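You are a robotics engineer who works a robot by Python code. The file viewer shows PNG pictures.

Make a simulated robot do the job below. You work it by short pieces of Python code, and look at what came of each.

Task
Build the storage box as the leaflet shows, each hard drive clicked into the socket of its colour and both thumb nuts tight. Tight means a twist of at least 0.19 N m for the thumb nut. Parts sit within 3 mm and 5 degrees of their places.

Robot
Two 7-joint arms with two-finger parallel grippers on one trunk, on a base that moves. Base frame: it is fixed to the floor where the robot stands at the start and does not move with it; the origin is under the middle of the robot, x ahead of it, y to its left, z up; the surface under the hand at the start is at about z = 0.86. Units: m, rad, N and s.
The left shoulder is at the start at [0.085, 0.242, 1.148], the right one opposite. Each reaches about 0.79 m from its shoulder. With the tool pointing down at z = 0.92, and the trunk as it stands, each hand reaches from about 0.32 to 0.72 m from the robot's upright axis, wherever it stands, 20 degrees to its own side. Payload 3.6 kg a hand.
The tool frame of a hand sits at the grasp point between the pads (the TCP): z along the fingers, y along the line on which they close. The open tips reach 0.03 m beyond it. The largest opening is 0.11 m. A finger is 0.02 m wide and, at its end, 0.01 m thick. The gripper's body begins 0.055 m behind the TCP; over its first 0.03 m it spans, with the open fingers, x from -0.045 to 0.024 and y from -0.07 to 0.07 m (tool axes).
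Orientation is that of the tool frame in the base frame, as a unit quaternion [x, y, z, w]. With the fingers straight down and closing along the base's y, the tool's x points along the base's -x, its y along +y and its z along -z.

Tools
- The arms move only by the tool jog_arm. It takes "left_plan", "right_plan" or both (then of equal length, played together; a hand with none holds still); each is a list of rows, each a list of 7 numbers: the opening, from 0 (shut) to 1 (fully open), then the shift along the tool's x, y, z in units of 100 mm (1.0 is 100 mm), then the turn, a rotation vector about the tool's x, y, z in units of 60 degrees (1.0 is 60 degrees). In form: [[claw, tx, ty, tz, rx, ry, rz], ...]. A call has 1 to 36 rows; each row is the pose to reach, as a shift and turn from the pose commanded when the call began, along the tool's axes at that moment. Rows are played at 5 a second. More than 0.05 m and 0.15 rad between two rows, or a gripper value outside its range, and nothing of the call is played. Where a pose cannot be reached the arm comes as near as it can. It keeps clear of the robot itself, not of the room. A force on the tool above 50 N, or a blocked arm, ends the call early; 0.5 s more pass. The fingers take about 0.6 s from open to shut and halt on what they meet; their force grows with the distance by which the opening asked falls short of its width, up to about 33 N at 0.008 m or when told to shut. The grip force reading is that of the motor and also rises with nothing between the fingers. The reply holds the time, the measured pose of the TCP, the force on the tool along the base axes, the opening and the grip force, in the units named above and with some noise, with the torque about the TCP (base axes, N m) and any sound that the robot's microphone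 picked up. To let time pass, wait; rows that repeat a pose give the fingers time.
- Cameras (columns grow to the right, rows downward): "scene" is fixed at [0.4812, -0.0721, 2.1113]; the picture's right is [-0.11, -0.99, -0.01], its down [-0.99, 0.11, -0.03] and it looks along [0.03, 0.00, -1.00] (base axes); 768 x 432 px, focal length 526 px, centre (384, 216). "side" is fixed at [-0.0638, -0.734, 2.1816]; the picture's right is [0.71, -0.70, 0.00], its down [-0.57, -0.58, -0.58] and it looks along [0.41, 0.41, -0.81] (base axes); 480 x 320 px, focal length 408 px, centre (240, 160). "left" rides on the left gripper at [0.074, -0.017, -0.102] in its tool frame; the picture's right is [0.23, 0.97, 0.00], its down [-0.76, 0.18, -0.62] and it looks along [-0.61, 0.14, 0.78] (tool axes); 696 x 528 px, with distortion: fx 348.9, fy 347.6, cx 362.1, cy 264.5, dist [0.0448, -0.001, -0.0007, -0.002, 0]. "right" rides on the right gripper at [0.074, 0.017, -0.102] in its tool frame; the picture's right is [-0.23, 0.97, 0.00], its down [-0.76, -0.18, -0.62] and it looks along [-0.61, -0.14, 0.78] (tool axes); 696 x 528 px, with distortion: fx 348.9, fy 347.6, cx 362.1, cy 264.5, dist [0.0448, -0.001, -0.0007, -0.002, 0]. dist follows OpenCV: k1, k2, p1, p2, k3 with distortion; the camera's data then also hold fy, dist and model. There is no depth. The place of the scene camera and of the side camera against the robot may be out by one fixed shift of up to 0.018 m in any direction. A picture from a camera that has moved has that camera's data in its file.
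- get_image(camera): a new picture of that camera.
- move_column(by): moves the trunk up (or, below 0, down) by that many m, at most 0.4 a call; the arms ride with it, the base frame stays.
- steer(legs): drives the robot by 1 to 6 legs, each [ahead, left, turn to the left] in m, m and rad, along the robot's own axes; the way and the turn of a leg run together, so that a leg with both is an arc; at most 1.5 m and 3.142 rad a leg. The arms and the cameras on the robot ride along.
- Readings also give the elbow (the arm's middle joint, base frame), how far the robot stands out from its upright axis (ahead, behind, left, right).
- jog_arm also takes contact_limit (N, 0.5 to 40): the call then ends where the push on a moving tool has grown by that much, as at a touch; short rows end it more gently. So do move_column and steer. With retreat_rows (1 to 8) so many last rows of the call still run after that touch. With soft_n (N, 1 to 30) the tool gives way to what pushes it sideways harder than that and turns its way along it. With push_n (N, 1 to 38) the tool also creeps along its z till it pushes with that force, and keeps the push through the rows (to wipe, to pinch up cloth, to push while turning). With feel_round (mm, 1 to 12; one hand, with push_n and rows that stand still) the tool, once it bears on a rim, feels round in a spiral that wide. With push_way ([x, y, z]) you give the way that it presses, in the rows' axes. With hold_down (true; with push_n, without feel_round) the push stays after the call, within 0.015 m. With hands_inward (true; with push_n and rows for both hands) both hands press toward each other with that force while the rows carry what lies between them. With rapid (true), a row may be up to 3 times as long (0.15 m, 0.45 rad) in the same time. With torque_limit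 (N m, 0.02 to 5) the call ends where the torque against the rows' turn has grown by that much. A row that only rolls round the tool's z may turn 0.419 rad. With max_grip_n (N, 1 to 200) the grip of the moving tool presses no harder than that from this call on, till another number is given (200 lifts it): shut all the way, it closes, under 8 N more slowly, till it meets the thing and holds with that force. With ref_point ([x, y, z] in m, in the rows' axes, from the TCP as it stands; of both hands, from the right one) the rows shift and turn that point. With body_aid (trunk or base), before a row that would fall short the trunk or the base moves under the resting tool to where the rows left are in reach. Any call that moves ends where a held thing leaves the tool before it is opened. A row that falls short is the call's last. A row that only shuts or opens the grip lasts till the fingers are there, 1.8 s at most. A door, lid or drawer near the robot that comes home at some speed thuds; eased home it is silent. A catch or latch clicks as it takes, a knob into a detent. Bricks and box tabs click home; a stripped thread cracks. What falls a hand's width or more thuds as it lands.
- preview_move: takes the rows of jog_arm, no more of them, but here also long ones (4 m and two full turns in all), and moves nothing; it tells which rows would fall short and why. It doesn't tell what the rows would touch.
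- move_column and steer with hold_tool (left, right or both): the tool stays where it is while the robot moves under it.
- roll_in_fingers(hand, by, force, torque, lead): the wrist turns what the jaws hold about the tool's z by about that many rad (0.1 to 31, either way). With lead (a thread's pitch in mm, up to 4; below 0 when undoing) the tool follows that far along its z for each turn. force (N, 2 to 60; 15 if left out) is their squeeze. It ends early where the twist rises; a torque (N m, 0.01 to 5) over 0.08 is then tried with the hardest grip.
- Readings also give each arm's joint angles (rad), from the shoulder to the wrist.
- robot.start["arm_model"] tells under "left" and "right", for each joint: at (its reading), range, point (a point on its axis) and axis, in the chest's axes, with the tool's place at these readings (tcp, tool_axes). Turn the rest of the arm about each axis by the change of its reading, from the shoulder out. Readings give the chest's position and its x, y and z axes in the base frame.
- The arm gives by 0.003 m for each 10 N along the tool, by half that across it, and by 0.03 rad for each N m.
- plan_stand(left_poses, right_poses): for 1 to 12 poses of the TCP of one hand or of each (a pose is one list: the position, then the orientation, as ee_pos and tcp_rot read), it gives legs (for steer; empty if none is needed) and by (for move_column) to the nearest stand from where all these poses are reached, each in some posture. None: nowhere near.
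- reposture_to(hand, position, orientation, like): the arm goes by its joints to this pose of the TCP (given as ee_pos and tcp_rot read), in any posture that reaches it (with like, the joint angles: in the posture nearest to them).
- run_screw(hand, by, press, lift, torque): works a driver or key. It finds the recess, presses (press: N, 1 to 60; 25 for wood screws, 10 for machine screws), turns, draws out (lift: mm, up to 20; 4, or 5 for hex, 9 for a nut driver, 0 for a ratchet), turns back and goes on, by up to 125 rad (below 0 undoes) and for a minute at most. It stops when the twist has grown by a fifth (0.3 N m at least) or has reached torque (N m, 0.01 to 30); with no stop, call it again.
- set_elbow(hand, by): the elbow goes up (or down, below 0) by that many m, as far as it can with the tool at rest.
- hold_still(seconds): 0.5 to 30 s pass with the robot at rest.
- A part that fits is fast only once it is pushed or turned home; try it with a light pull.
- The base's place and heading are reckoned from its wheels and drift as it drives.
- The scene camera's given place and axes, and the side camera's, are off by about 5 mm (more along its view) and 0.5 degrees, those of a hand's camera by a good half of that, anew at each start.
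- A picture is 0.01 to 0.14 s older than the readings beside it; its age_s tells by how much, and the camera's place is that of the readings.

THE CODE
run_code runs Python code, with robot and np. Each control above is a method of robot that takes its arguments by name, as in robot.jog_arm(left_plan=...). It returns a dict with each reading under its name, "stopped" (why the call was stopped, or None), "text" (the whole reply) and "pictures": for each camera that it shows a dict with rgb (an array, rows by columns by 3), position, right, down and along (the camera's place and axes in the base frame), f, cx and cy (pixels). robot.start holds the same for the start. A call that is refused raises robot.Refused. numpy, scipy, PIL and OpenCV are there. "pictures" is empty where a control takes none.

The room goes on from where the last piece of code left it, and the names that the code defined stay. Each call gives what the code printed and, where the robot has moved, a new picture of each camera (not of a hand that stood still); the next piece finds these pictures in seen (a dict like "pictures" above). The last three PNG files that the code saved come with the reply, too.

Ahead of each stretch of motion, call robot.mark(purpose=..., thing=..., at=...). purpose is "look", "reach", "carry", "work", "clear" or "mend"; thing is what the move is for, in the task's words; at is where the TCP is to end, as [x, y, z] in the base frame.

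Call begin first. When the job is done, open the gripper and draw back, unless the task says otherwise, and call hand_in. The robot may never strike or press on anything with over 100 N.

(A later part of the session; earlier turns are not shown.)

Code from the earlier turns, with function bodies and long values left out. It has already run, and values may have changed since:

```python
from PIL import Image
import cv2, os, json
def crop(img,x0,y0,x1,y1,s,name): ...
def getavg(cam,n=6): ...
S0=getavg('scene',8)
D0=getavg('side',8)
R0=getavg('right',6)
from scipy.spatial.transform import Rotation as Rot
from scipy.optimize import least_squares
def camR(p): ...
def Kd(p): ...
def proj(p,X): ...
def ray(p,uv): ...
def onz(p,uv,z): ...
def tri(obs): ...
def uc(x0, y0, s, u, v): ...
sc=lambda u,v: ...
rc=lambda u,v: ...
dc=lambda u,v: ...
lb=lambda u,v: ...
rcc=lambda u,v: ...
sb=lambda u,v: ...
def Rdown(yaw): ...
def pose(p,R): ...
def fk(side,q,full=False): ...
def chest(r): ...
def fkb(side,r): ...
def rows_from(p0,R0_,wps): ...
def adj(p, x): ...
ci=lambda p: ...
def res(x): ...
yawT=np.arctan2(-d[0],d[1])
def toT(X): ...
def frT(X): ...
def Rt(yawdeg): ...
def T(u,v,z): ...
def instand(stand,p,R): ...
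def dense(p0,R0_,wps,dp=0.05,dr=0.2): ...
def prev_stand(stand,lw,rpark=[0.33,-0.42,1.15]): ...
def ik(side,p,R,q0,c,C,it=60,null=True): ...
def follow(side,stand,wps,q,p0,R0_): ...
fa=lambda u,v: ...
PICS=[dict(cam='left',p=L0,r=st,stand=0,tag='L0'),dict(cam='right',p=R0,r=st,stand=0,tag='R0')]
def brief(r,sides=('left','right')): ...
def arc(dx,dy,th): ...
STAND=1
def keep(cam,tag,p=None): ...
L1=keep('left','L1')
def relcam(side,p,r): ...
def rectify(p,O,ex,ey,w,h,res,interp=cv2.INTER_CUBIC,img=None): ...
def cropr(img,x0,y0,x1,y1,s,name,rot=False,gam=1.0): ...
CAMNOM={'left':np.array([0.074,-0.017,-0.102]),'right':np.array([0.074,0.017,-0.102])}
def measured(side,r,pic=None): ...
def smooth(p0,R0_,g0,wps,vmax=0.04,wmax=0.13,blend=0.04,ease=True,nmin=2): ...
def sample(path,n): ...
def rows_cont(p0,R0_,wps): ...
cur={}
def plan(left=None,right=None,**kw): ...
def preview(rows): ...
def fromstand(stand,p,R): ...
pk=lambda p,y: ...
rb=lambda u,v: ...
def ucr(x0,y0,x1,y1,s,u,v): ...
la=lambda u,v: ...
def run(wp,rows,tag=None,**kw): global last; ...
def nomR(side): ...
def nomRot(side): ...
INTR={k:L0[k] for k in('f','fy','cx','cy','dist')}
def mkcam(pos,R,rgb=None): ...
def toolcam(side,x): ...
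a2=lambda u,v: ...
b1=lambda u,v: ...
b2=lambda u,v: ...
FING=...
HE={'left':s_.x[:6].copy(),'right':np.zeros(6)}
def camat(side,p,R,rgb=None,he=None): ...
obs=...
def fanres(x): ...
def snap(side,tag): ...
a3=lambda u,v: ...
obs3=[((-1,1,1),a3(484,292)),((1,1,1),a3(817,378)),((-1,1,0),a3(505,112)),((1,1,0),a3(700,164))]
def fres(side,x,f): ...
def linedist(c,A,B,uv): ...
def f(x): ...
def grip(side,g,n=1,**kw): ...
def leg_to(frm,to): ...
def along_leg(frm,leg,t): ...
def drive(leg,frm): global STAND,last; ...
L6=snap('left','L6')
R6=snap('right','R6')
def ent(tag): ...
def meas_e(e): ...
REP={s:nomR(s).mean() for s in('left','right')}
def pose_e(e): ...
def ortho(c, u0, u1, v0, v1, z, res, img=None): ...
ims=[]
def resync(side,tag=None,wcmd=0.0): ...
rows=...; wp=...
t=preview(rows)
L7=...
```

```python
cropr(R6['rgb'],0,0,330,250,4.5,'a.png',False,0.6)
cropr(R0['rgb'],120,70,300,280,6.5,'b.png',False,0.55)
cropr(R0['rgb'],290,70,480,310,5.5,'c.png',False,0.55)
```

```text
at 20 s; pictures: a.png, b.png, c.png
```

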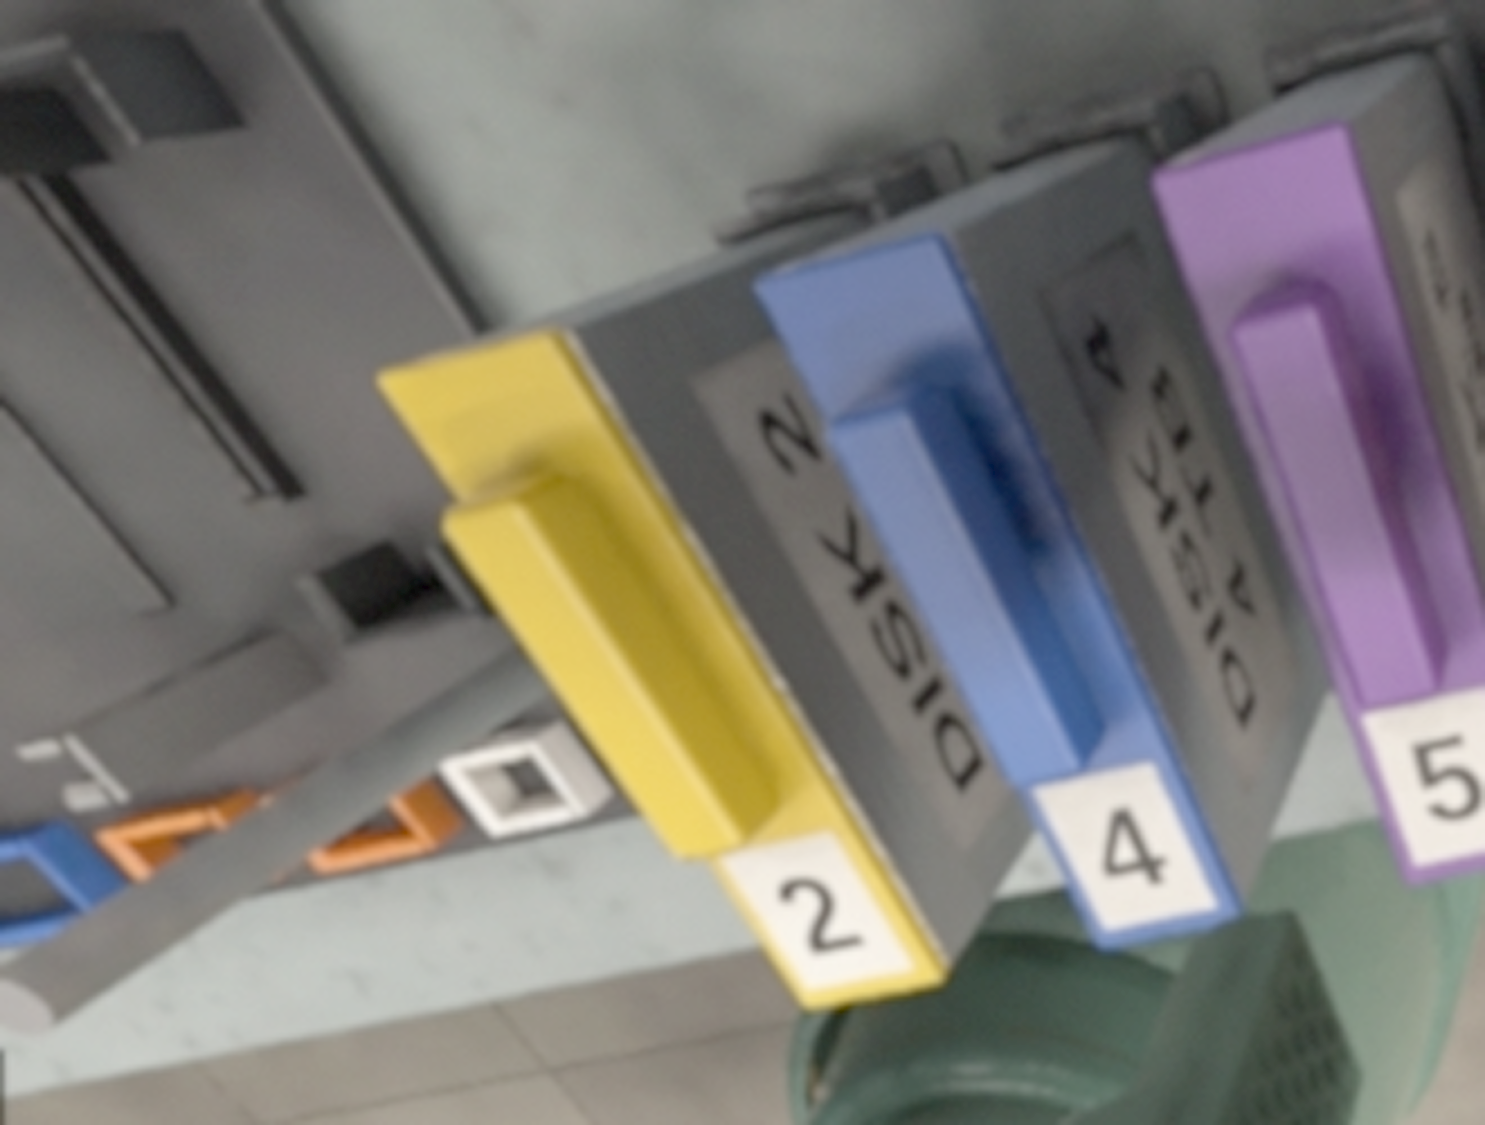

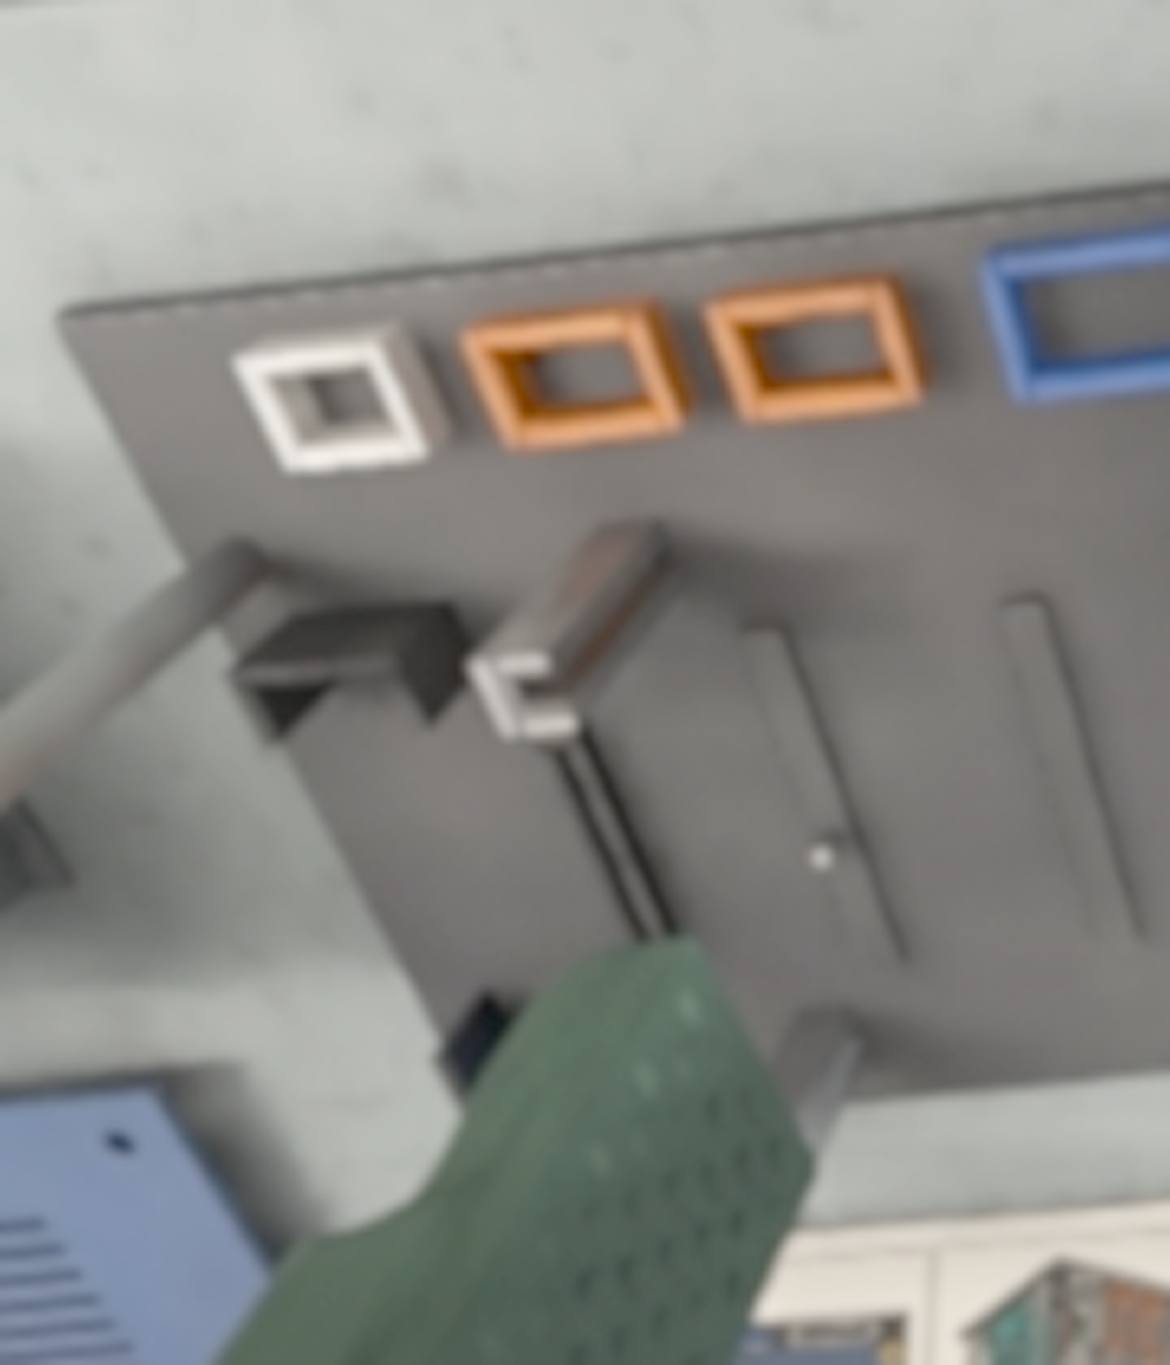

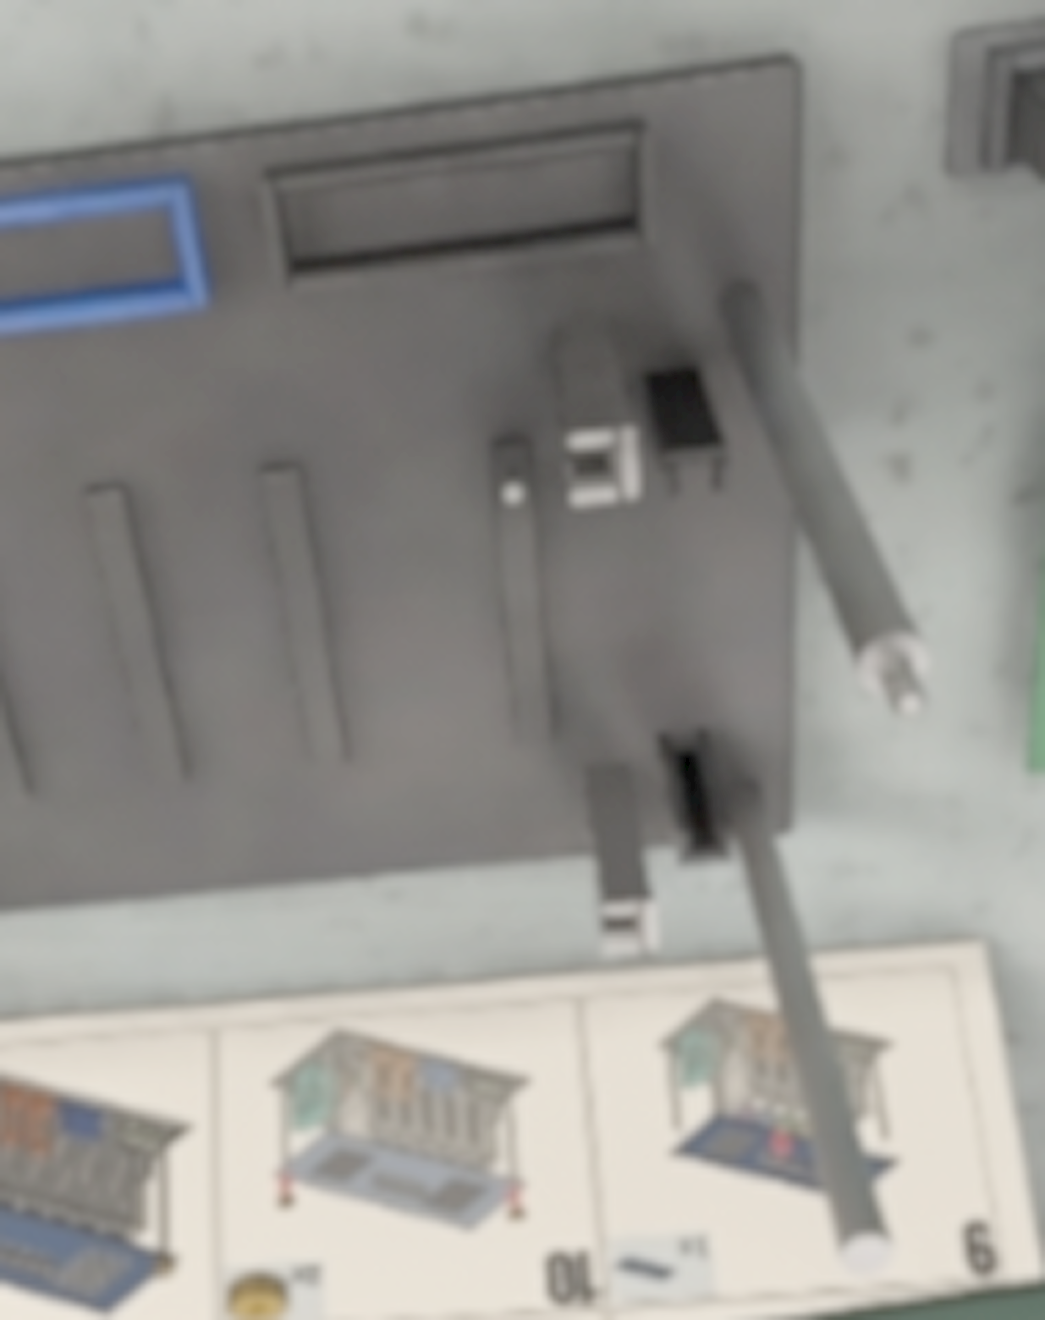

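```python
import scipy.sparse as sp, scipy.sparse.linalg as spl, re
PAR={}   # name -> [value, prior mean, prior sigma]   (mm, mrad)
def par(sig=20,**kw):
    for k,v in kw.items():
        if k in PAR: PAR[k][1]=v; PAR[k][2]=sig
        else: PAR[k]=[float(v),float(v),sig]
class Lin:
    def __init__(s,d=None,c=0.): s.d=d or {}; s.c=c
    def __add__(s,o):
        o=o if isinstance(o,Lin) else Lin(None,o); d=dict(s.d)
        for k,v in o.d.items(): d[k]=d.get(k,0)+v
        return Lin(d,s.c+o.c)
    __radd__=__add__
    def __mul__(s,a): return Lin({k:v*a for k,v in s.d.items()},s.c*a)
    __rmul__=__mul__
    def __neg__(s): return s*-1
    def __sub__(s,o): return s+(-o)
    def __rsub__(s,o): return (-s)+o
    def __truediv__(s,a): return s*(1/a)
    def val(s): return s.c+sum(PAR[k][0]*v for k,v in s.d.items())
class _E(dict):
    def __missing__(s,k):
        if k not in PAR: raise KeyError(k)
        return Lin({k:1.})
def P3(e):
    if isinstance(e,str): e=eval(e,{'__builtins__':{}},_E())
    return [x if isinstance(x,Lin) else Lin(None,float(x)) for x in e]
def V(e): return np.array([x.val() for x in P3(e)])
def pv(*ks): return np.array([PAR[k][0] for k in ks])
def show(*ks): print({k:round(PAR[k][0],2) for k in ks})
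def pv6(pre): return pv(*[pre+str(i) for i in range(6)])
def par6(pre,sp_,sr,init=np.zeros(6)):
    for i in range(6): PAR[pre+str(i)]=[float(init[i]),0.,sp_ if i<3 else sr]
par6('heleft',2.0,3.5,HE['left']*1000); par6('heright',2.0,3.5)
def addstand(k):
    for n,s in(('x',8),('y',8),('t',12)): PAR[f'st{k}{n}']=[0.,0.,s]
for k in range(3): addstand(k)
def b2w(k,p,R=None):   # base frame (m) at stand k -> plate frame (mm)
    x,y,t=pv(f'st{k}x',f'st{k}y',f'st{k}t'); Rz=Rot.from_euler('z',t/1000)
    q=Rz.apply(toT(p)*1000)+[x,y,0]
    return q if R is None else (q,Rz*Rot.from_euler('z',-yawT)*R)
def w2b(k,q,R=None):
    x,y,t=pv(f'st{k}x',f'st{k}y',f'st{k}t'); Rz=Rot.from_euler('z',-t/1000)
    p=frT(Rz.apply(np.array(q,float)-[x,y,0])/1000)
    return p if R is None else (p,Rot.from_euler('z',yawT)*Rz*R)
IM={}
def addim(tag,sp_=0.7,sr=1.2):
    e=ent(tag); p,R=pose_e(e); IM[tag]=dict(side=e['cam'],stand=e['stand'],p=p,R=R,rgb=e['p']['rgb'],w=e['r'][e['cam']+'_width']*1000,intr=INTR); par6('im'+tag+'_',sp_,sr)
def addfixed(tag,pic):
    IM[tag]=dict(side=None,p=pic['position'],R=Rot.from_matrix(camR(pic)),rgb=pic['rgb'],intr=dict(f=pic['f'],cx=pic['cx'],cy=pic['cy']),stand=0); par6('im'+tag+'_',10,7)
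def toolpose(tag):
    m=IM[tag]; d=pv6('im'+tag+'_'); q,R=b2w(m['stand'],m['p'],m['R'])
    return q+d[:3],Rot.from_rotvec(d[3:]/1000)*R
def hecam(side):
    h=pv6('he'+side); return CAMNOM[side]*1000+h[:3],Rot.from_rotvec(h[3:]/1000)*NOMR[side]
NOMR={s:nomRot(s) for s in('left','right')}
def campose(tag,tool=False):
    m=IM[tag]
    if tool: return hecam(m['side'])
    q,R=toolpose(tag)
    if m['side'] is None: return q,R
    a,B=hecam(m['side']); return q+R.apply(a),R*B
def cam(tag,tool=False):
    q,R=campose(tag,tool); M=R.as_matrix(); return dict(IM[tag]['intr'],position=q,right=M[:,0],down=M[:,1],along=M[:,2],rgb=IM[tag]['rgb'])
def pj(intr,Xc):
    a=Xc[:,0]/Xc[:,2]; b=Xc[:,1]/Xc[:,2]; d=intr.get('dist',np.zeros(5)); r2=a*a+b*b; k=1+d[0]*r2+d[1]*r2*r2
    return np.c_[intr['f']*(a*k+2*d[2]*a*b+d[3]*(r2+2*a*a))+intr['cx'],intr.get('fy',intr['f'])*(b*k+d[2]*(r2+2*b*b)+2*d[3]*a*b)+intr['cy']]
def pjt(tag,X,tool=False):
    q,R=campose(tag,tool); return pj(IM[tag]['intr'],R.inv().apply(np.atleast_2d(X)-q))
OBS=[]  # dict(tag,P,uv,n,sig,tool,name)
def ob(tag,e,uv,sig=0.4,tool=False,name=None):
    P=P3(e)
    for n in((1,0),(0,1)): OBS.append(dict(tag=tag,P=P,uv=np.array(uv,float),n=np.array(n,float),sig=sig,tool=tool,name=name or str(e)))
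def obl(tag,A,B,uv,sig=0.4,tool=False,name=None):
    nm=name or f'{A}|{B}'; A,B=P3(A),P3(B); a,b=V(A),V(B); ts=np.linspace(-0.2,1.2,281); pp=pjt(tag,a+ts[:,None]*(b-a),tool)
    i=min(np.argmin(np.linalg.norm(pp-uv,axis=1)),279); d=pp[i+1]-pp[i]; d/=np.linalg.norm(d); t=float(ts[i])
    OBS.append(dict(tag=tag,P=[x*(1-t)+y*t for x,y in zip(A,B)],uv=np.array(uv,float),n=np.array([-d[1],d[0]]),sig=sig,tool=tool,name=nm))
def pt(name,init,sig=20):
    par(sig,**{name+'u':init[0],name+'v':init[1],name+'z':init[2]}); return f'{name}u,{name}v,{name}z'
def solve(free=None,it=6,verbose=True,obs=None):
    O=OBS if obs is None else obs
    names=[k for k in PAR if free is None or free(k)]; idx={k:i for i,k in enumerate(names)}
    groups={}
    for o in O: groups.setdefault((o['tag'],o['tool']),[]).append(o)
    G=[]
    for (tag,tool),os_ in groups.items():
        m=IM[tag]; pk=sorted({k for o in os_ for x in o['P'] for k in x.d}); pi={k:i for i,k in enumerate(pk)}
        A=np.zeros((len(os_),3,len(pk))); c=np.zeros((len(os_),3))
        for i,o in enumerate(os_):
            for j,x in enumerate(o['P']):
                c[i,j]=x.c
                for k,v in x.d.items(): A[i,j,pi[k]]=v
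        ck=[]
        if m['side']: ck+=['he'+m['side']+str(i) for i in range(6)]
        if not tool: ck+=['im'+tag+'_'+str(i) for i in range(6)]+[f"st{m['stand']}{n}" for n in 'xyt']
        G.append((tag,tool,os_,pk,A,c,[k for k in ck if k in idx],np.array([o['uv'] for o in os_]),np.array([o['n'] for o in os_]),np.array([o['sig'] for o in os_])))
    for _ in range(it):
        H=np.zeros((len(names),)*2); g=np.zeros(len(names)); cost=0
        for tag,tool,os_,pk,A,c,ck,uv,n,sig in G:
            X=c+(A@pv(*pk) if pk else 0); f=lambda X:((pjt(tag,X,tool)-uv)*n).sum(1)/sig
            r=f(X); JX=np.stack([(f(X+np.eye(3)[j]*0.01)-r)/0.01 for j in range(3)],1)
            Jp=np.einsum('ij,ijk->ik',JX,A); cols=[];Js=[]
            for j,k in enumerate(pk):
                if k in idx: cols.append(idx[k]); Js.append(Jp[:,j])
            for k in ck:
                PAR[k][0]+=0.01; Js.append((f(X)-r)/0.01); PAR[k][0]-=0.01; cols.append(idx[k])
            w=1/(1+(r/2.5)**2) if _>1 else 1/np.sqrt(1+(r/2.5)**2); cost+=(w*r*r).sum()
            for o,ri in zip(os_,r*sig): o['res']=ri
            if cols:
                J=np.stack(Js,1); H[np.ix_(cols,cols)]+=J.T@(J*w[:,None]); g[cols]+=J.T@(w*r)
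        for k,i in idx.items():
            v,m_,s=PAR[k]; H[i,i]+=1/s**2; g[i]+=(v-m_)/s**2
        dx=-np.linalg.solve(H,g)
        for k,i in idx.items(): PAR[k][0]+=dx[i]
    global SIG; sd=np.sqrt(np.diag(np.linalg.inv(H))); SIG.update(zip(names,sd))
    for s in('left','right'): HE[s]=pv6('he'+s)/1000
    if verbose: print('n',len(O),'cost',round(cost,1),'last step',np.abs(dx).max().round(3))
SIG={}
def bad(th=1.0,tags=None):
    print([(o['tag'],o['name'][:26],round(o['res'],1)) for o in OBS if abs(o.get('res',0))>th and (tags is None or o['tag'] in tags) and not o.get('auto')])
def shows(*ks): print(', '.join(f'{k}={PAR[k][0]:.2f}({SIG.get(k,0):.2f})' for k in ks))
for t in ['L0','R0','L1','R1','L2','R2','L3','L4','L5','L6','R6','L7']: addim(t)
addfixed('S',S0); addfixed('D',D0)
par(zp=868,PU=89,PV=174,uc=14,pu=59.5,pv_=161,zpost=1038,zstud=1052,zsock=880,us=-74,zwh=930,vc=20,whv=110,whu=55,zb=880,zl=879)
par(0.3,zt=860)
par(1.0,fa=10,fd=1.2,fz=29.5,fx=0.5)
for sx,sy,w,uv in FING['left']: ob('L0',f'fx+{sx}*fa,{sy}*({w*500}+fd),fz',uv,0.5,tool=True)
r0b=lambda u,v:uc(120,70,6.5,u,v); r0c=lambda u,v:uc(290,70,5.5,u,v); l7=lambda u,v:uc(150,0,3.5,u,v); l7b=lambda u,v:uc(420,0,4.5,u,v)
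l6=lambda u,v:uc(0,0,4.5,u,v); l1=lambda u,v:uc(200,0,4.2,u,v); r6=l6
# plate corners, posts
ob('R0','-PU,-PV,zp',r0b(59,318),0.6); ob('R1','-PU,-PV,zp',rb(419,108),0.6); ob('S','-PU,-PV,zp',sc(677,565),0.7); ob('D','-PU,-PV,zp',dc(428,474),0.7)
ob('R0','-PU,PV,zp',r0c(796,62),0.7); ob('S','-PU,PV,zp',sc(81,568),0.7)
ob('R0','PU,PV,zp',r0c(791,831),0.6); ob('L1','PU,PV,zp',l1(568,232),0.6); ob('S','PU,PV,zp',sc(78,264),0.7)
obl('L7','PU,-PV,zp','PU,PV,zp',l7b(100,946)); obl('L7','PU,-PV,zp','PU,PV,zp',l7b(800,1089)); obl('L7','-PU,PV,zp','PU,PV,zp',l7b(1160,936)); obl('L7','-PU,-PV,zp','PU,-PV,zp',l7(585,330))
obl('R1','PU,-PV,zp','PU,PV,zp',rb(1400,583)); obl('R1','-PU,-PV,zp','PU,-PV,zp',rb(830,670)); obl('L1','PU,-PV,zp','PU,PV,zp',l1(100,288))
FR,BL='uc-pu,-pv_,zpost','uc+pu,pv_,zpost'
ob('R0',FR,rc(90,578)); ob('R1',FR,rb(301,513)); ob('L7',FR,l7(625,133),0.3); ob('S',FR,sc(709,494)); ob('D',FR,dc(477,273)); ob('R6',FR,r6(14,1001),0.8)
ob('R0',BL,r0c(865,1252),0.5); ob('L1',BL,l1(375,332),0.3); ob('S',BL,sc(69,265))
ob('R0','uc-pu,pv_,zpost',r0c(893,668),0.6); ob('R0','uc-pu,pv_,zstud',r0c(908,702),0.6); ob('S','uc-pu,pv_,zstud',sc(70,499),0.6)
ob('R1','uc+pu,-pv_,zpost',rb(873,1155),0.6); ob('R1','uc+pu,-pv_,zstud',rb(868,1189),0.6); ob('S','uc+pu,-pv_,zstud',sc(706,260),0.6)
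par(pinRu=20,pinRv=-71,pinLu=-16,pinLv=111,zpin=885)
e='pinRu,pinRv,zpin'; ob('R0',e,r0b(821,857)); ob('R1',e,rb(1164,357)); ob('L7',e,l7b(93,630)); ob('S',e,sc(498,377),0.6)
e='pinLu,pinLv,zpin'; ob('R0',e,r0c(513,492)); ob('L7',e,l7b(1139,648)); ob('L6',e,l6(251,959)); ob('S',e,sc(185,441),0.6)
# wall holders: middles of the top faces (side cheeks, end plate)
par(wck=6,wce=7,whu=54)
def WH(su,sv,k): return {'end':f'uc+{su}*whu,vc+{sv}*whv,zwh','out':f'uc+{su}*(whu+wck),vc+{sv}*(whv-wce),zwh','in':f'uc+{su}*(whu-wck),vc+{sv}*(whv-wce),zwh'}[k]
for tag,su,sv,d in [('L7',-1,-1,dict(end=l7b(169,273),out=l7b(238,240),**{'in':l7b(201,335)})),('R1',-1,-1,dict(end=rb(853,152),out=rb(867,89),**{'in':rb(909,162)})),
   ('R1',1,-1,dict(end=rb(1199,701),out=rb(1242,706),**{'in':rb(1213,659)})),('L1',1,1,dict(end=l1(296,181),out=l1(267,224),**{'in':l1(247,149)})),
   ('R0',-1,-1,dict(end=r0b(492,697),out=r0b(521,664),**{'in':r0b(550,724)})),('R0',-1,1,dict(end=r0c(630,463),out=r0c(590,438),**{'in':r0c(594,496)})),
   ('R0',1,1,dict(end=r0c(651,925),out=r0c(623,942),**{'in':r0c(622,910)})),('R6',-1,-1,dict(end=r6(98,770),out=r6(84,797),**{'in':r6(39,751)}))]:
    for k,uv in d.items(): ob(tag,WH(su,sv,k),uv,0.45)
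# lid, leaflet, board, drives
e=pt('lh1',(74,-248,879)); ob('S',e,sc(801,282)); ob('D',e,dc(719,400)); ob('R0',e,r0b(119,1142)); ob('R1',e,rb(709,966)); ob('L7',e,l7(238,530))
e=pt('lh2',(195,-572,879)); e='lh2u,lh2v,lh1z'; ob('S',e,sc(1357,70)); ob('D',e,dc(1277,689))
e=pt('lfBL',(133,227,864)); ob('S',e,sb(891,294),0.6); ob('R0',e,r0c(984,940),0.6); ob('L0',e,lb(207,765),0.7); ob('L1',e,l1(821,418),0.6); ob('L6',e,l6(1056,917),0.7); ob('L7',e,l7b(1026,1280),0.6)
e=pt('lfBR',(126,-194,864)); e='lfBRu,lfBRv,lfBLz'; ob('S',e,uc(290,60,6,1232,657),0.6); ob('D',e,uc(200,50,7,632,1051),0.7); ob('R1',e,rb(1003,990),0.6)
par(bu=28,bv=328,bU=44,bV=100,bhLu=0,bhLv=420,bhRu=36,bhRv=238)
e='bhLu,bhLv,zb'; ob('L0',e,lb(834,644)); ob('R0',e,rcc(969,476)); ob('S',e,sb(472,574))
e='bhRu,bhRv,zb'; ob('R0',e,rcc(209,694)); ob('S',e,sb(860,494)); ob('L6',e,l6(643,668),0.7)
e='bu-bU,bv+bV,zb'; ob('L0',e,lb(873,613),0.6); ob('R0',e,rcc(1030,411),0.6)
e='bu+bU,bv+bV,zb'; ob('L0',e,lb(791,812),0.6); ob('R0',e,rcc(897,733),0.6)
e='bu-bU,bv-bV,zb'; ob('L6',e,l6(374,551),0.6); ob('R0',e,rcc(194,526),0.6)
e='bu+bU,bv-bV,zb'; ob('L6',e,l6(808,793),0.6); ob('R0',e,rcc(167,811),0.6); ob('L1',e,l1(832,111),0.6)
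e=pt('smd1',(-7,318,881)); ob('L0',e,lb(503,522)); ob('R0',e,rcc(517,506)); ob('L6',e,l6(496,215)); ob('S',e,sb(705,589),0.6)
e=pt('smd2',(16,335,881)); ob('L0',e,lb(567,611)); ob('R0',e,rcc(594,584)); ob('L6',e,l6(675,185)); ob('S',e,sb(653,538),0.6)
e=pt('wsock',(-74,-127,883)); ob('R0',e,r0b(333,405),0.6); ob('R6',e,r6(509,787),0.6); ob('S',e,sc(594,538),0.6); ob('D',e,dc(397,394),0.7)
solve(it=10); bad(1.0)
print('heL',pv6('heleft'),'heR',pv6('heright')); shows(*[f'st{k}{n}' for k in range(3) for n in 'xyt'])
shows('zp','PU','PV','uc','pu','pv_','zpost','zstud','zwh','vc','whv','whu','wck','wce','pinRu','pinRv','pinLu','pinLv','zpin','zb','bu','bv','bU','bV','bhLu','bhLv','bhRu','bhRv','lh1u','lh1v','lh1z','lh2u','lh2v','fa','fd','fz','fx','wsocku','wsockv','wsockz')
for t in IM: print(t,pv6('im'+t+'_').round(1))
```

```text
n 225 cost 75.8 last step 0.0
[('L0', 'fx+1*fa,-1*(27.65000000000', np.float64(1.1)), ('L0', 'fx+-1*fa,1*(19.90000000000', np.float64(-1.4)), ('R0', '-PU,-PV,zp', np.float64(-1.2)), ('S', 'uc+pu,-pv_,zstud', np.float64(1.1)), ('R0', 'uc+1*(whu+wck),vc+1*(whv-w', np.float64(1.0)), ('L6', 'lfBLu,lfBLv,lfBLz', np.float64(-1.2))]
heL [-5.3328  2.4058  2.1061  0.2062 -1.1899 -1.348 ] heR [-1.1903  0.7897  0.191   4.1396 -3.0362 -2.0986]
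st0x=-4.73(0.89), st0y=-0.56(0.77), st0t=-3.65(2.07), st1x=-8.19(0.76), st1y=-2.49(0.66), st1t=-6.02(2.18), st2x=-5.82(0.71), st2y=-0.66(0.62), st2t=0.89(1.67)
zp=870.69(1.23), PU=88.77(0.26), PV=174.25(0.38), uc=14.95(0.25), pu=59.85(0.17), pv_=162.15(0.31), zpost=1037.68(1.05), zstud=1049.03(1.24), zwh=934.99(1.10), vc=20.13(0.15), whv=113.14(0.26), whu=53.40(0.14), wck=5.41(0.09), wce=7.10(0.17), pinRu=20.80(0.33), pinRv=-71.09(0.30), pinLu=-15.24(0.35), pinLv=111.06(0.43), zpin=884.53(1.15), zb=878.40(1.20), bu=29.78(0.41), bv=330.52(0.59), bU=43.69(0.23), bV=99.82(0.33), bhLu=0.62(0.55), bhLv=421.93(0.78), bhRu=36.18(0.51), bhRv=239.02(0.56), lh1u=74.96(0.60), lh1v=-248.58(0.72), lh1z=878.90(1.68), lh2u=195.70(1.44), lh2v=-573.83(1.86), fa=9.94(0.09), fd=1.15(0.17), fz=28.93(0.84), fx=0.47(0.64), wsocku=-72.92(0.52), wsockv=-125.66(0.57), wsockz=883.70(1.37)
L0 [-0.3  0.1  0.1 -0.1  0.1  0.1]
R0 [ 0.2 -0.   0.  -0.7 -0.4 -0.4]
L1 [ 0.4 -0.1  0.1  0.3 -0.2 -0.1]
R1 [-0.5  0.1 -0.2 -0.   0.2  0.4]
L2 [0. 0. 0. 0. 0. 0.]
R2 [0. 0. 0. 0. 0. 0.]
L3 [0. 0. 0. 0. 0. 0.]
L4 [0. 0. 0. 0. 0. 0.]
L5 [0. 0. 0. 0. 0. 0.]
L6 [ 0.1 -0.2  0.  -0.2  0.1  0.6]
R6 [-0.4 -0.2  0.1 -0.3  0.2  0.3]
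L7 [ 0.3  0.5 -0.2  0.   0.1 -0.4]
S [ 10.1 -10.9  -1.8   8.9   2.1  -4.5]
D [  8.5 -10.3   2.1  -4.9  -6.    1.5]
at 20 s; pictures: none, as the robot has not moved
```

```python
par(fnu=366,fnv=272,fnt=0,fnw=12.4); par(0.3,fnh=92)
def fanP(s): return f'fnu+{s[0]}*fnw-{s[1]*0.046}*fnt, fnv+{s[1]}*fnh/2+{s[0]*0.0125}*fnt, zt+{s[2]}*fnh'
for s,uv in obs: ob('L2',fanP(s),uv)
for s,uv in obs3: ob('L3',fanP(s),uv)
obl('L3',fanP((-1,1,1)),fanP((-1,-1,1)),a3(317,1168)); obl('L3',fanP((1,1,1)),fanP((1,-1,1)),a3(538,1205))
ob('L1',fanP((-1,1,1)),la(98,158),0.5); ob('L1',fanP((-1,1,0)),la(211,461),0.5); ob('L1',fanP((1,1,1)),la(107,58),0.5)
solve(it=6); bad(1.0); print('heL',pv6('heleft'),'heR',pv6('heright')); shows('zp','zt','zpost','zb','fnu','fnv','fnt','fnw','fnh','fz','fx','st2x','st2y','st2t')
def top(tag,u0,u1,v0,v1,z,res,gam=0.6,grid=10,lo=None):
    im=rectify(cam(tag),np.array([u1,v1,z],float),np.array([0,-1.,0]),np.array([-1.,0,0]),v1-v0,u1-u0,res)
    im=im.astype(float)
    if lo is not None: im=np.clip((im-lo[0])/(lo[1]-lo[0]),0,1)*255
    im=np.ascontiguousarray((255*(im/255.)**gam).astype(np.uint8))
    if grid:
        for u in np.arange(np.ceil(u0/grid)*grid,u1,grid):
            y=int((u1-u)/res); cv2.line(im,(0,y),(10,y),(255,0,0),1); cv2.putText(im,str(int(u)),(12,y+4),0,0.4,(255,255,0),1)
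            for v in np.arange(np.ceil(v0/grid)*grid,v1,grid): cv2.circle(im,(int((v1-v)/res),y),1,(255,0,0),-1)
        for v in np.arange(np.ceil(v0/grid)*grid,v1,grid):
            x=int((v1-v)/res); cv2.line(im,(x,0),(x,10),(255,0,0),1); cv2.putText(im,str(int(v)),(x-14,22),0,0.4,(255,255,0),1)
        cv2.putText(im,tag,(40,45),0,0.6,(0,255,255),1)
    return im
def sv(ims,name,ax=1): Image.fromarray(np.concatenate(ims,ax)).save(name)
sv([top(t,-50,80,-165,-105,895,0.15,lo=(0,140)) for t in('R1','R0','R6','L7')],'a.png')
```

```text
n 253 cost 89.3 last step 0.002
[('L0', 'fx+1*fa,-1*(27.65000000000', np.float64(1.0)), ('L0', 'fx+-1*fa,1*(19.90000000000', np.float64(-1.4)), ('R0', '-PU,-PV,zp', np.float64(-1.2)), ('S', 'uc+pu,-pv_,zstud', np.float64(1.1)), ('R0', 'uc+1*(whu+wck),vc+1*(whv-w', np.float64(1.0)), ('L6', 'lfBLu,lfBLv,lfBLz', np.float64(-1.3)), ('L1', 'fnu+-1*fnw-0.046*fnt, fnv+', np.float64(1.2))]
heL [-5.6284  2.4114  1.797   0.4087 -0.9054 -1.6441] heR [-1.2119  0.9633 -0.119   4.0876 -3.0421 -1.8157]
zp=870.95(1.08), zt=859.96(0.29), zpost=1038.02(0.88), zb=878.77(1.04), fnu=367.53(0.87), fnv=268.93(0.81), fnt=-10.06(2.70), fnw=12.33(0.08), fnh=92.01(0.23), fz=28.68(0.69), fx=0.20(0.59), st2x=-5.99(0.69), st2y=-0.55(0.61), st2t=0.67(1.65)
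at 20 s; pictures: a.png
```

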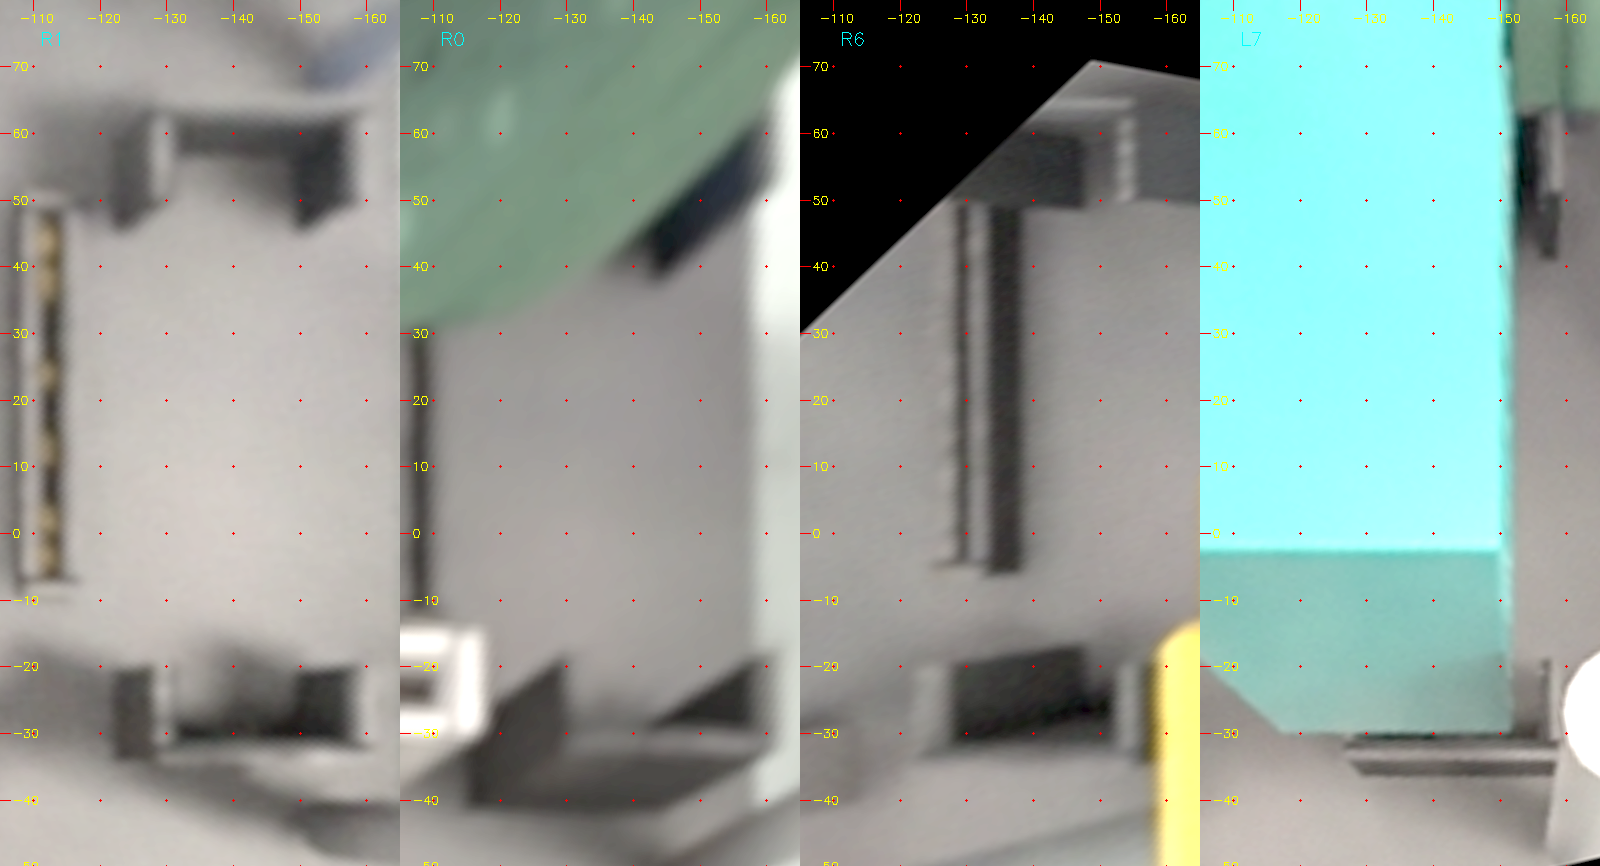

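```python
def Rw(yawdeg): return Rdown(np.radians(yawdeg))   # tool orientation in the plate frame
def heldfit(side,picks,p0,R0_,sp_=(3,0.4,3),sr=(6,15,4),lines=()):
    """part frame -> tool frame. picks: (part point mm, uv). Returns p,R of the part in the tool frame."""
    a,B=hecam(side)
    def pr(x,X): return pj(INTR,B.inv().apply(p0+x[:3]+(Rot.from_rotvec(x[3:]/1000)*R0_).apply(np.atleast_2d(X))-a))
    def f(x):
        r=[(pr(x,np.array(X,float))[0]-uv)/0.4 for X,uv in picks]
        for A_,B_,uv in lines:
            A_=np.array(A_,float);B_=np.array(B_,float); pp=pr(x,A_+np.linspace(0,1,60)[:,None]*(B_-A_)); i=min(np.argmin(np.linalg.norm(pp-uv,axis=1)),58); d=pp[i+1]-pp[i]; d/=np.linalg.norm(d); e=uv-pp[i]; r.append([(d[0]*e[1]-d[1]*e[0])/0.4])
        return np.r_[np.concatenate(r),x[:3]/sp_,x[3:]/sr]
    s=least_squares(f,np.zeros(6),loss='soft_l1',f_scale=2)
    print('held d',s.x.round(2),'res',(s.fun[:-6]*0.4).round(1))
    return p0+s.x[:3],Rot.from_rotvec(s.x[3:]/1000)*R0_
# part frame = plate axes at its final place, origin at the middle of its bottom
hp,hR=heldfit('left',[((-46,-12.35,92),l7(705,305)),((-46,12.35,92),l7(999,381)),((-46,-12.35,0),l7(725,149)),((-46,12.35,0),l7(897,193))],np.array([0,0,99.5]),Rw(0).inv(),
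   lines=[((-46,-12.35,92),(46,-12.35,92),l7(631,700)),((-46,12.35,92),(46,12.35,92),l7(890,700))])
print(hp)
def tool_for(part_pos,hp,hR,Rpart=Rot.identity()):
    R=Rpart*hR.inv(); return np.array(part_pos,float)-R.apply(hp),R
def setcur(side,tag):
    q,R=toolpose(tag); p,Rb=w2b(STAND,q,R); cur[side].update(p=p,R=Rb); return q,R
def Wp(g,q,R): 
    if not isinstance(R,Rot): R=Rw(R)
    return (g,*w2b(STAND,q,R))
q,R=setcur('left','L7'); print('now',q,(R*Rw(0).inv()).as_rotvec()*1000,'fan bottom',q+R.apply(hp))
print(tool_for([15,-143.2,903],hp,hR)[0],(tool_for([15,-143.2,903],hp,hR)[1]*Rw(0).inv()).as_rotvec()*1000)
```

```text
held d [ 0.02  0.27 -0.01 -4.16  2.46 -0.88] res [ 0.1  0.1  0.  -0.1 -0.2 -0.6  0.   0.6 -0.  -0. ]
[ 0.0237  0.2711 99.4917]
now [   7.3517 -140.1384 1071.5047] [-1.5624 -2.1145  0.4937] fan bottom [   7.5382 -140.0227  972.0129]
[  14.7794 -143.0569 1002.4917] [-4.1616 -2.4556 -0.8798]
at 20 s; pictures: none, as the robot has not moved
```

```python
Rg=Rot.from_rotvec([-0.002,-0.001,0])*Rw(0)
def at_part(pos,R=None): 
    R=Rg if R is None else R
    return np.array(pos,float)-R.apply(hp),R
wp,rows=plan(left=[Wp(0,*at_part([15,-143.2,935])),Wp(0,*at_part([15,-143.2,904]))],vmax=0.025,blend=0.015)
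r=run(wp,rows); L8=snap('left','L8'); addim('L8')
cropr(L8['rgb'],230,0,696,260,3.2,'a.png',False,0.6)
cropr(L8['rgb'],310,0,470,130,9,'b.png',False,0.5)
```

```text
left meas-cmd [-0.7 -1.6 -0.9] fk-cmd [-1.1 -1.9 -0.5] rot [ 1.2 -2.2  0.2]
t 21.8 stopped: None
  left T [  20.3 -144.4 1002.6] F [1.4, 0.0, -1.9] M [0.0, 0.0, -0.02] w 0.0245 gf 33.2 q [ 1.96 -0.27 -1.71  1.16  2.39 -1.78  1.96]
  >> ["left joints allow a turn about the tool's z of: [5.585, -1.396]"]
at 22 s; pictures: scene, left, side, a.png, b.png
```

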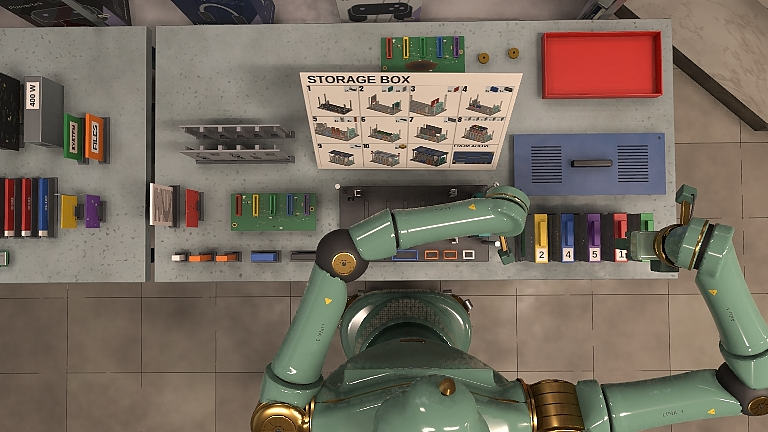

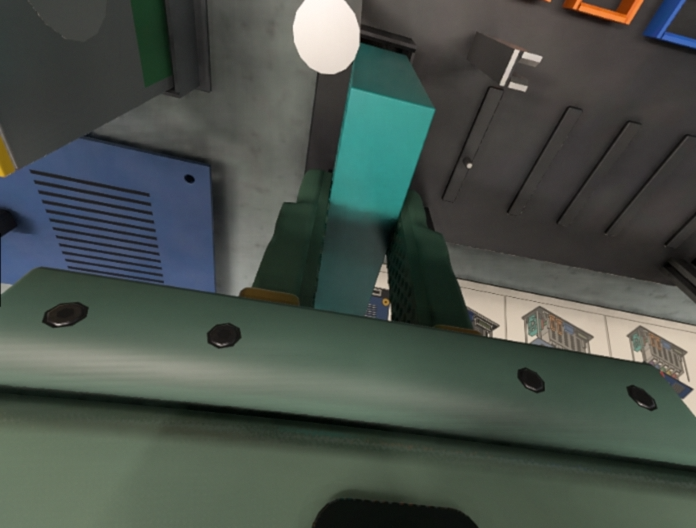

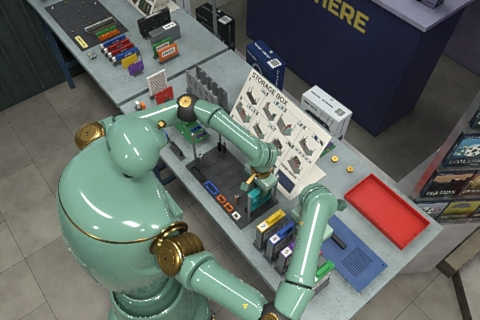

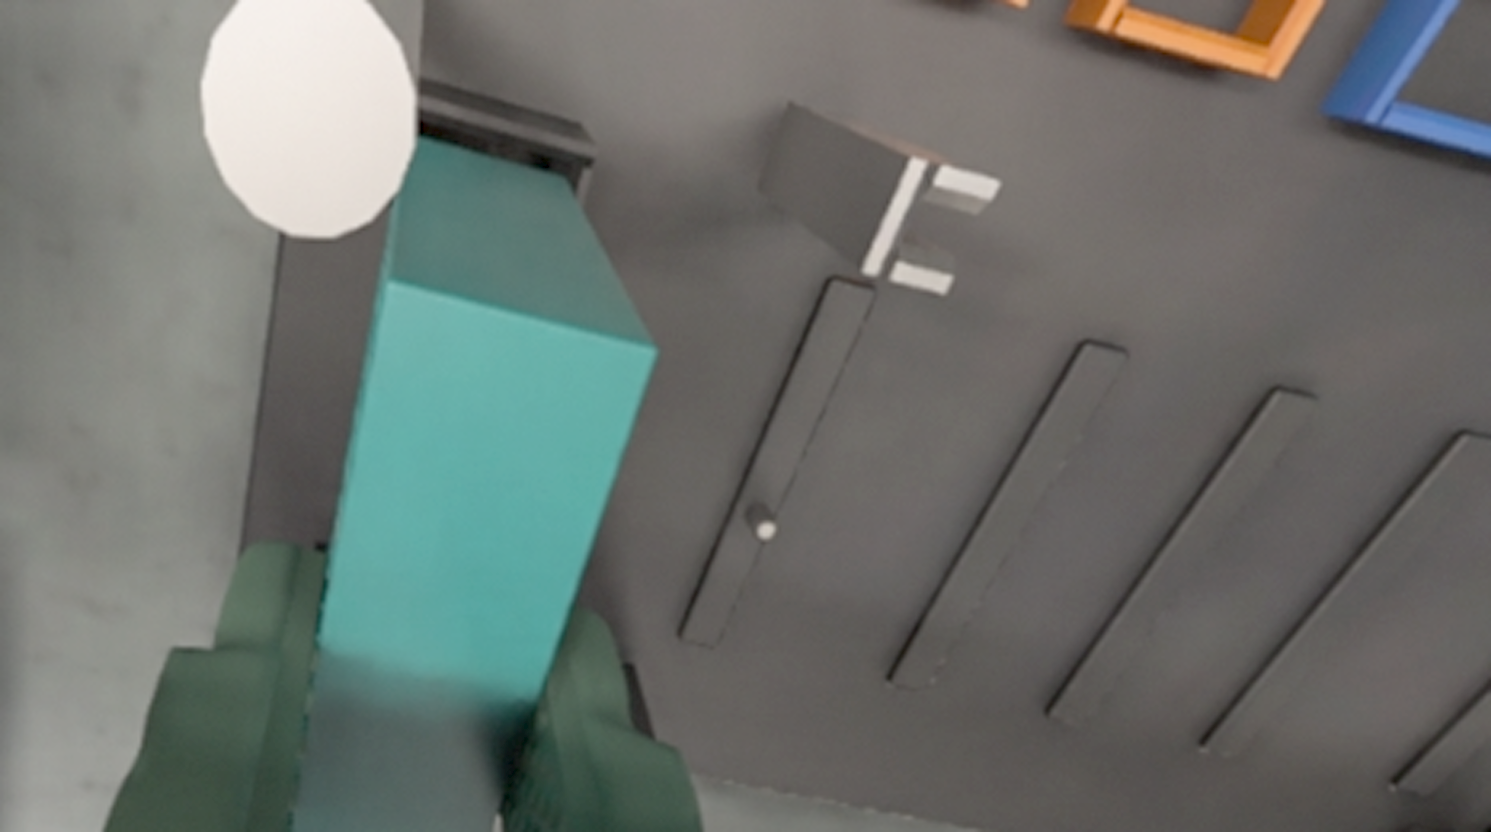

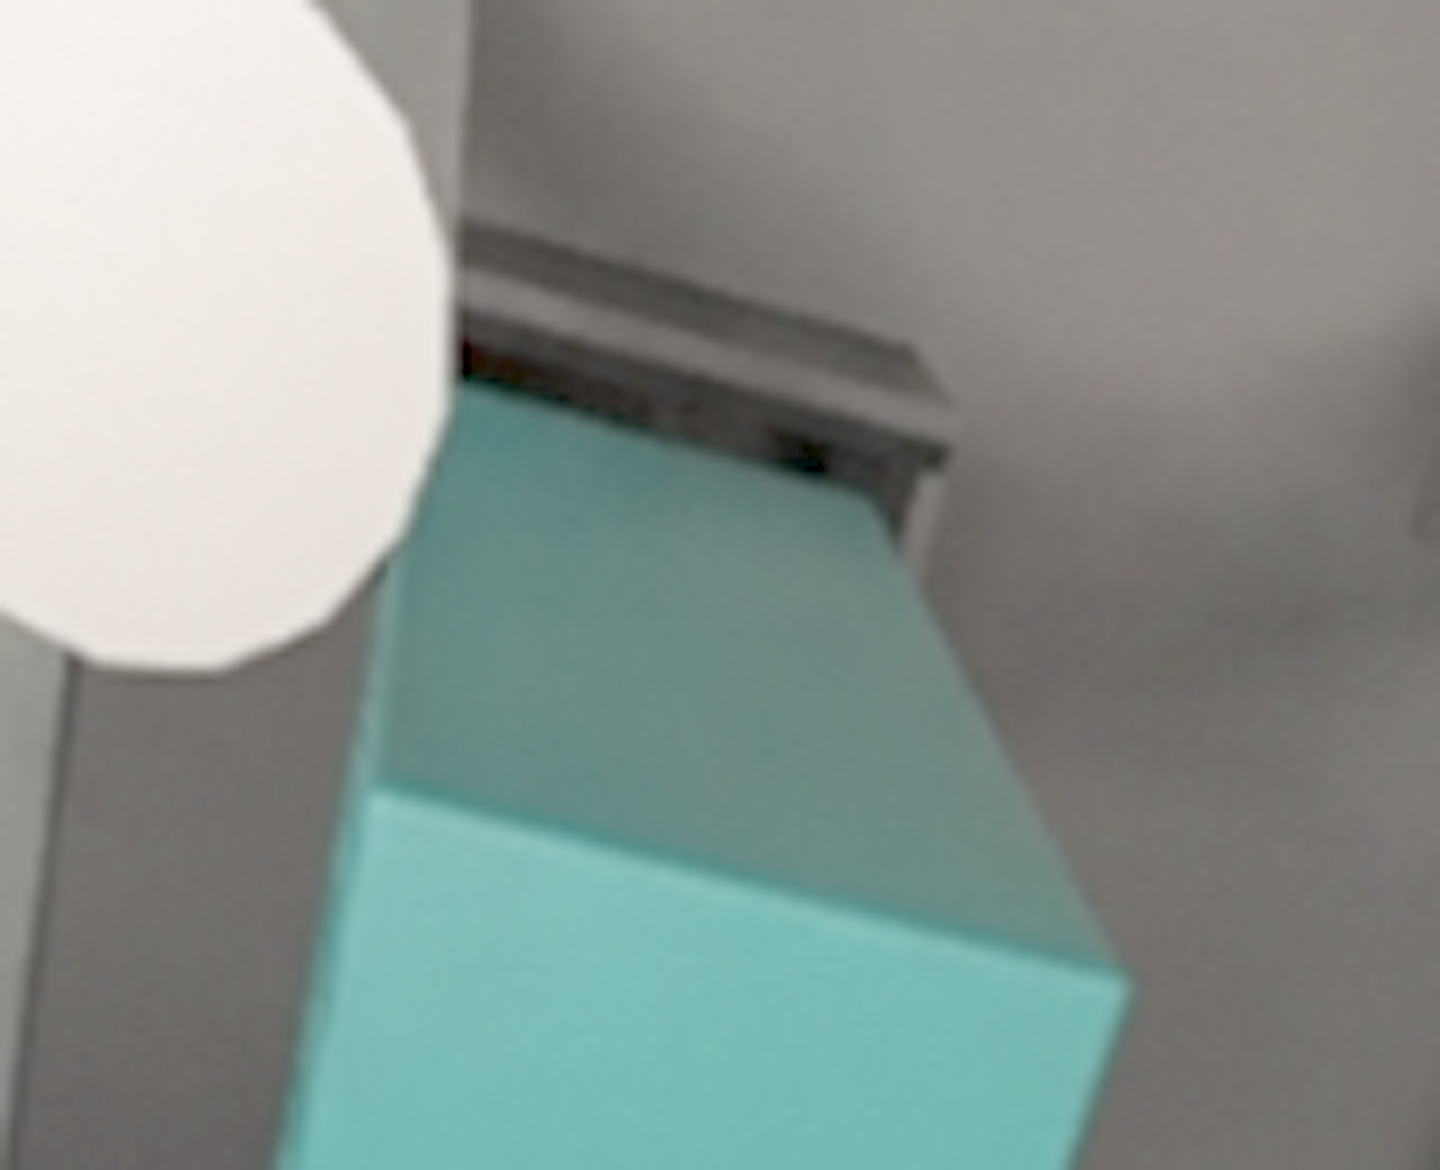

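```python
l8=lambda u,v:uc(230,0,3.2,u,v)
for k,uv in dict(end=l8(894,216),out=l8(967,184),**{'in':l8(921,278)}).items(): ob('L8',WH(-1,-1,k),uv,0.35)
ob('L8','pinRu,pinRv,zpin',l8(766,529),0.35); ob('L8','lh1u,lh1v,lh1z',(189.5,178.5),0.6)
obl('L8','PU,-PV,zp','PU,PV,zp',l8(850,805)); obl('L8','-PU,-PV,zp','PU,-PV,zp',l8(262,380))
par(prad=5)
obl('L8','uc-pu-5,-pv_+prad,zpost','uc-pu+5,-pv_+prad,zpost',l8(417,110),1.5)
OBS.pop()
ob('L8',FR,l8(309,106),1.2)
solve(); bad(0.9,['L8','L7']); shows('zp','zpost','zwh','st2x','st2y','st2t'); print(pv6('heleft'),pv6('imL8_'))
q,R=setcur('left','L8'); print('tool',q,(R*Rw(0).inv()).as_rotvec()*1000,'fan bottom',q+R.apply(hp))
sv([top('L8',-45,-5,-165,-115,899,0.07,lo=(0,140),grid=5),top('L8',-45,-5,-165,-115,(q+R.apply(hp))[2],0.07,grid=5)],'a.png')
```

```text
n 267 cost 96.2 last step 0.003
[('L8', 'uc-pu,-pv_,zpost', np.float64(1.0))]
zp=871.00(1.00), zpost=1038.02(0.83), zwh=935.36(0.85), st2x=-5.96(0.65), st2y=0.15(0.51), st2t=1.12(1.57)
[-6.0109  2.4502  1.9153  0.6066 -0.6258 -1.6457] [ 0.5767  1.1247 -0.4765 -0.2703  0.8206  0.3384]
tool [  15.9122 -143.7429 1001.5159] [-0.8869 -2.1946  1.3095] fan bottom [  16.1065 -143.56    902.0242]
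at 22 s; pictures: a.png
```

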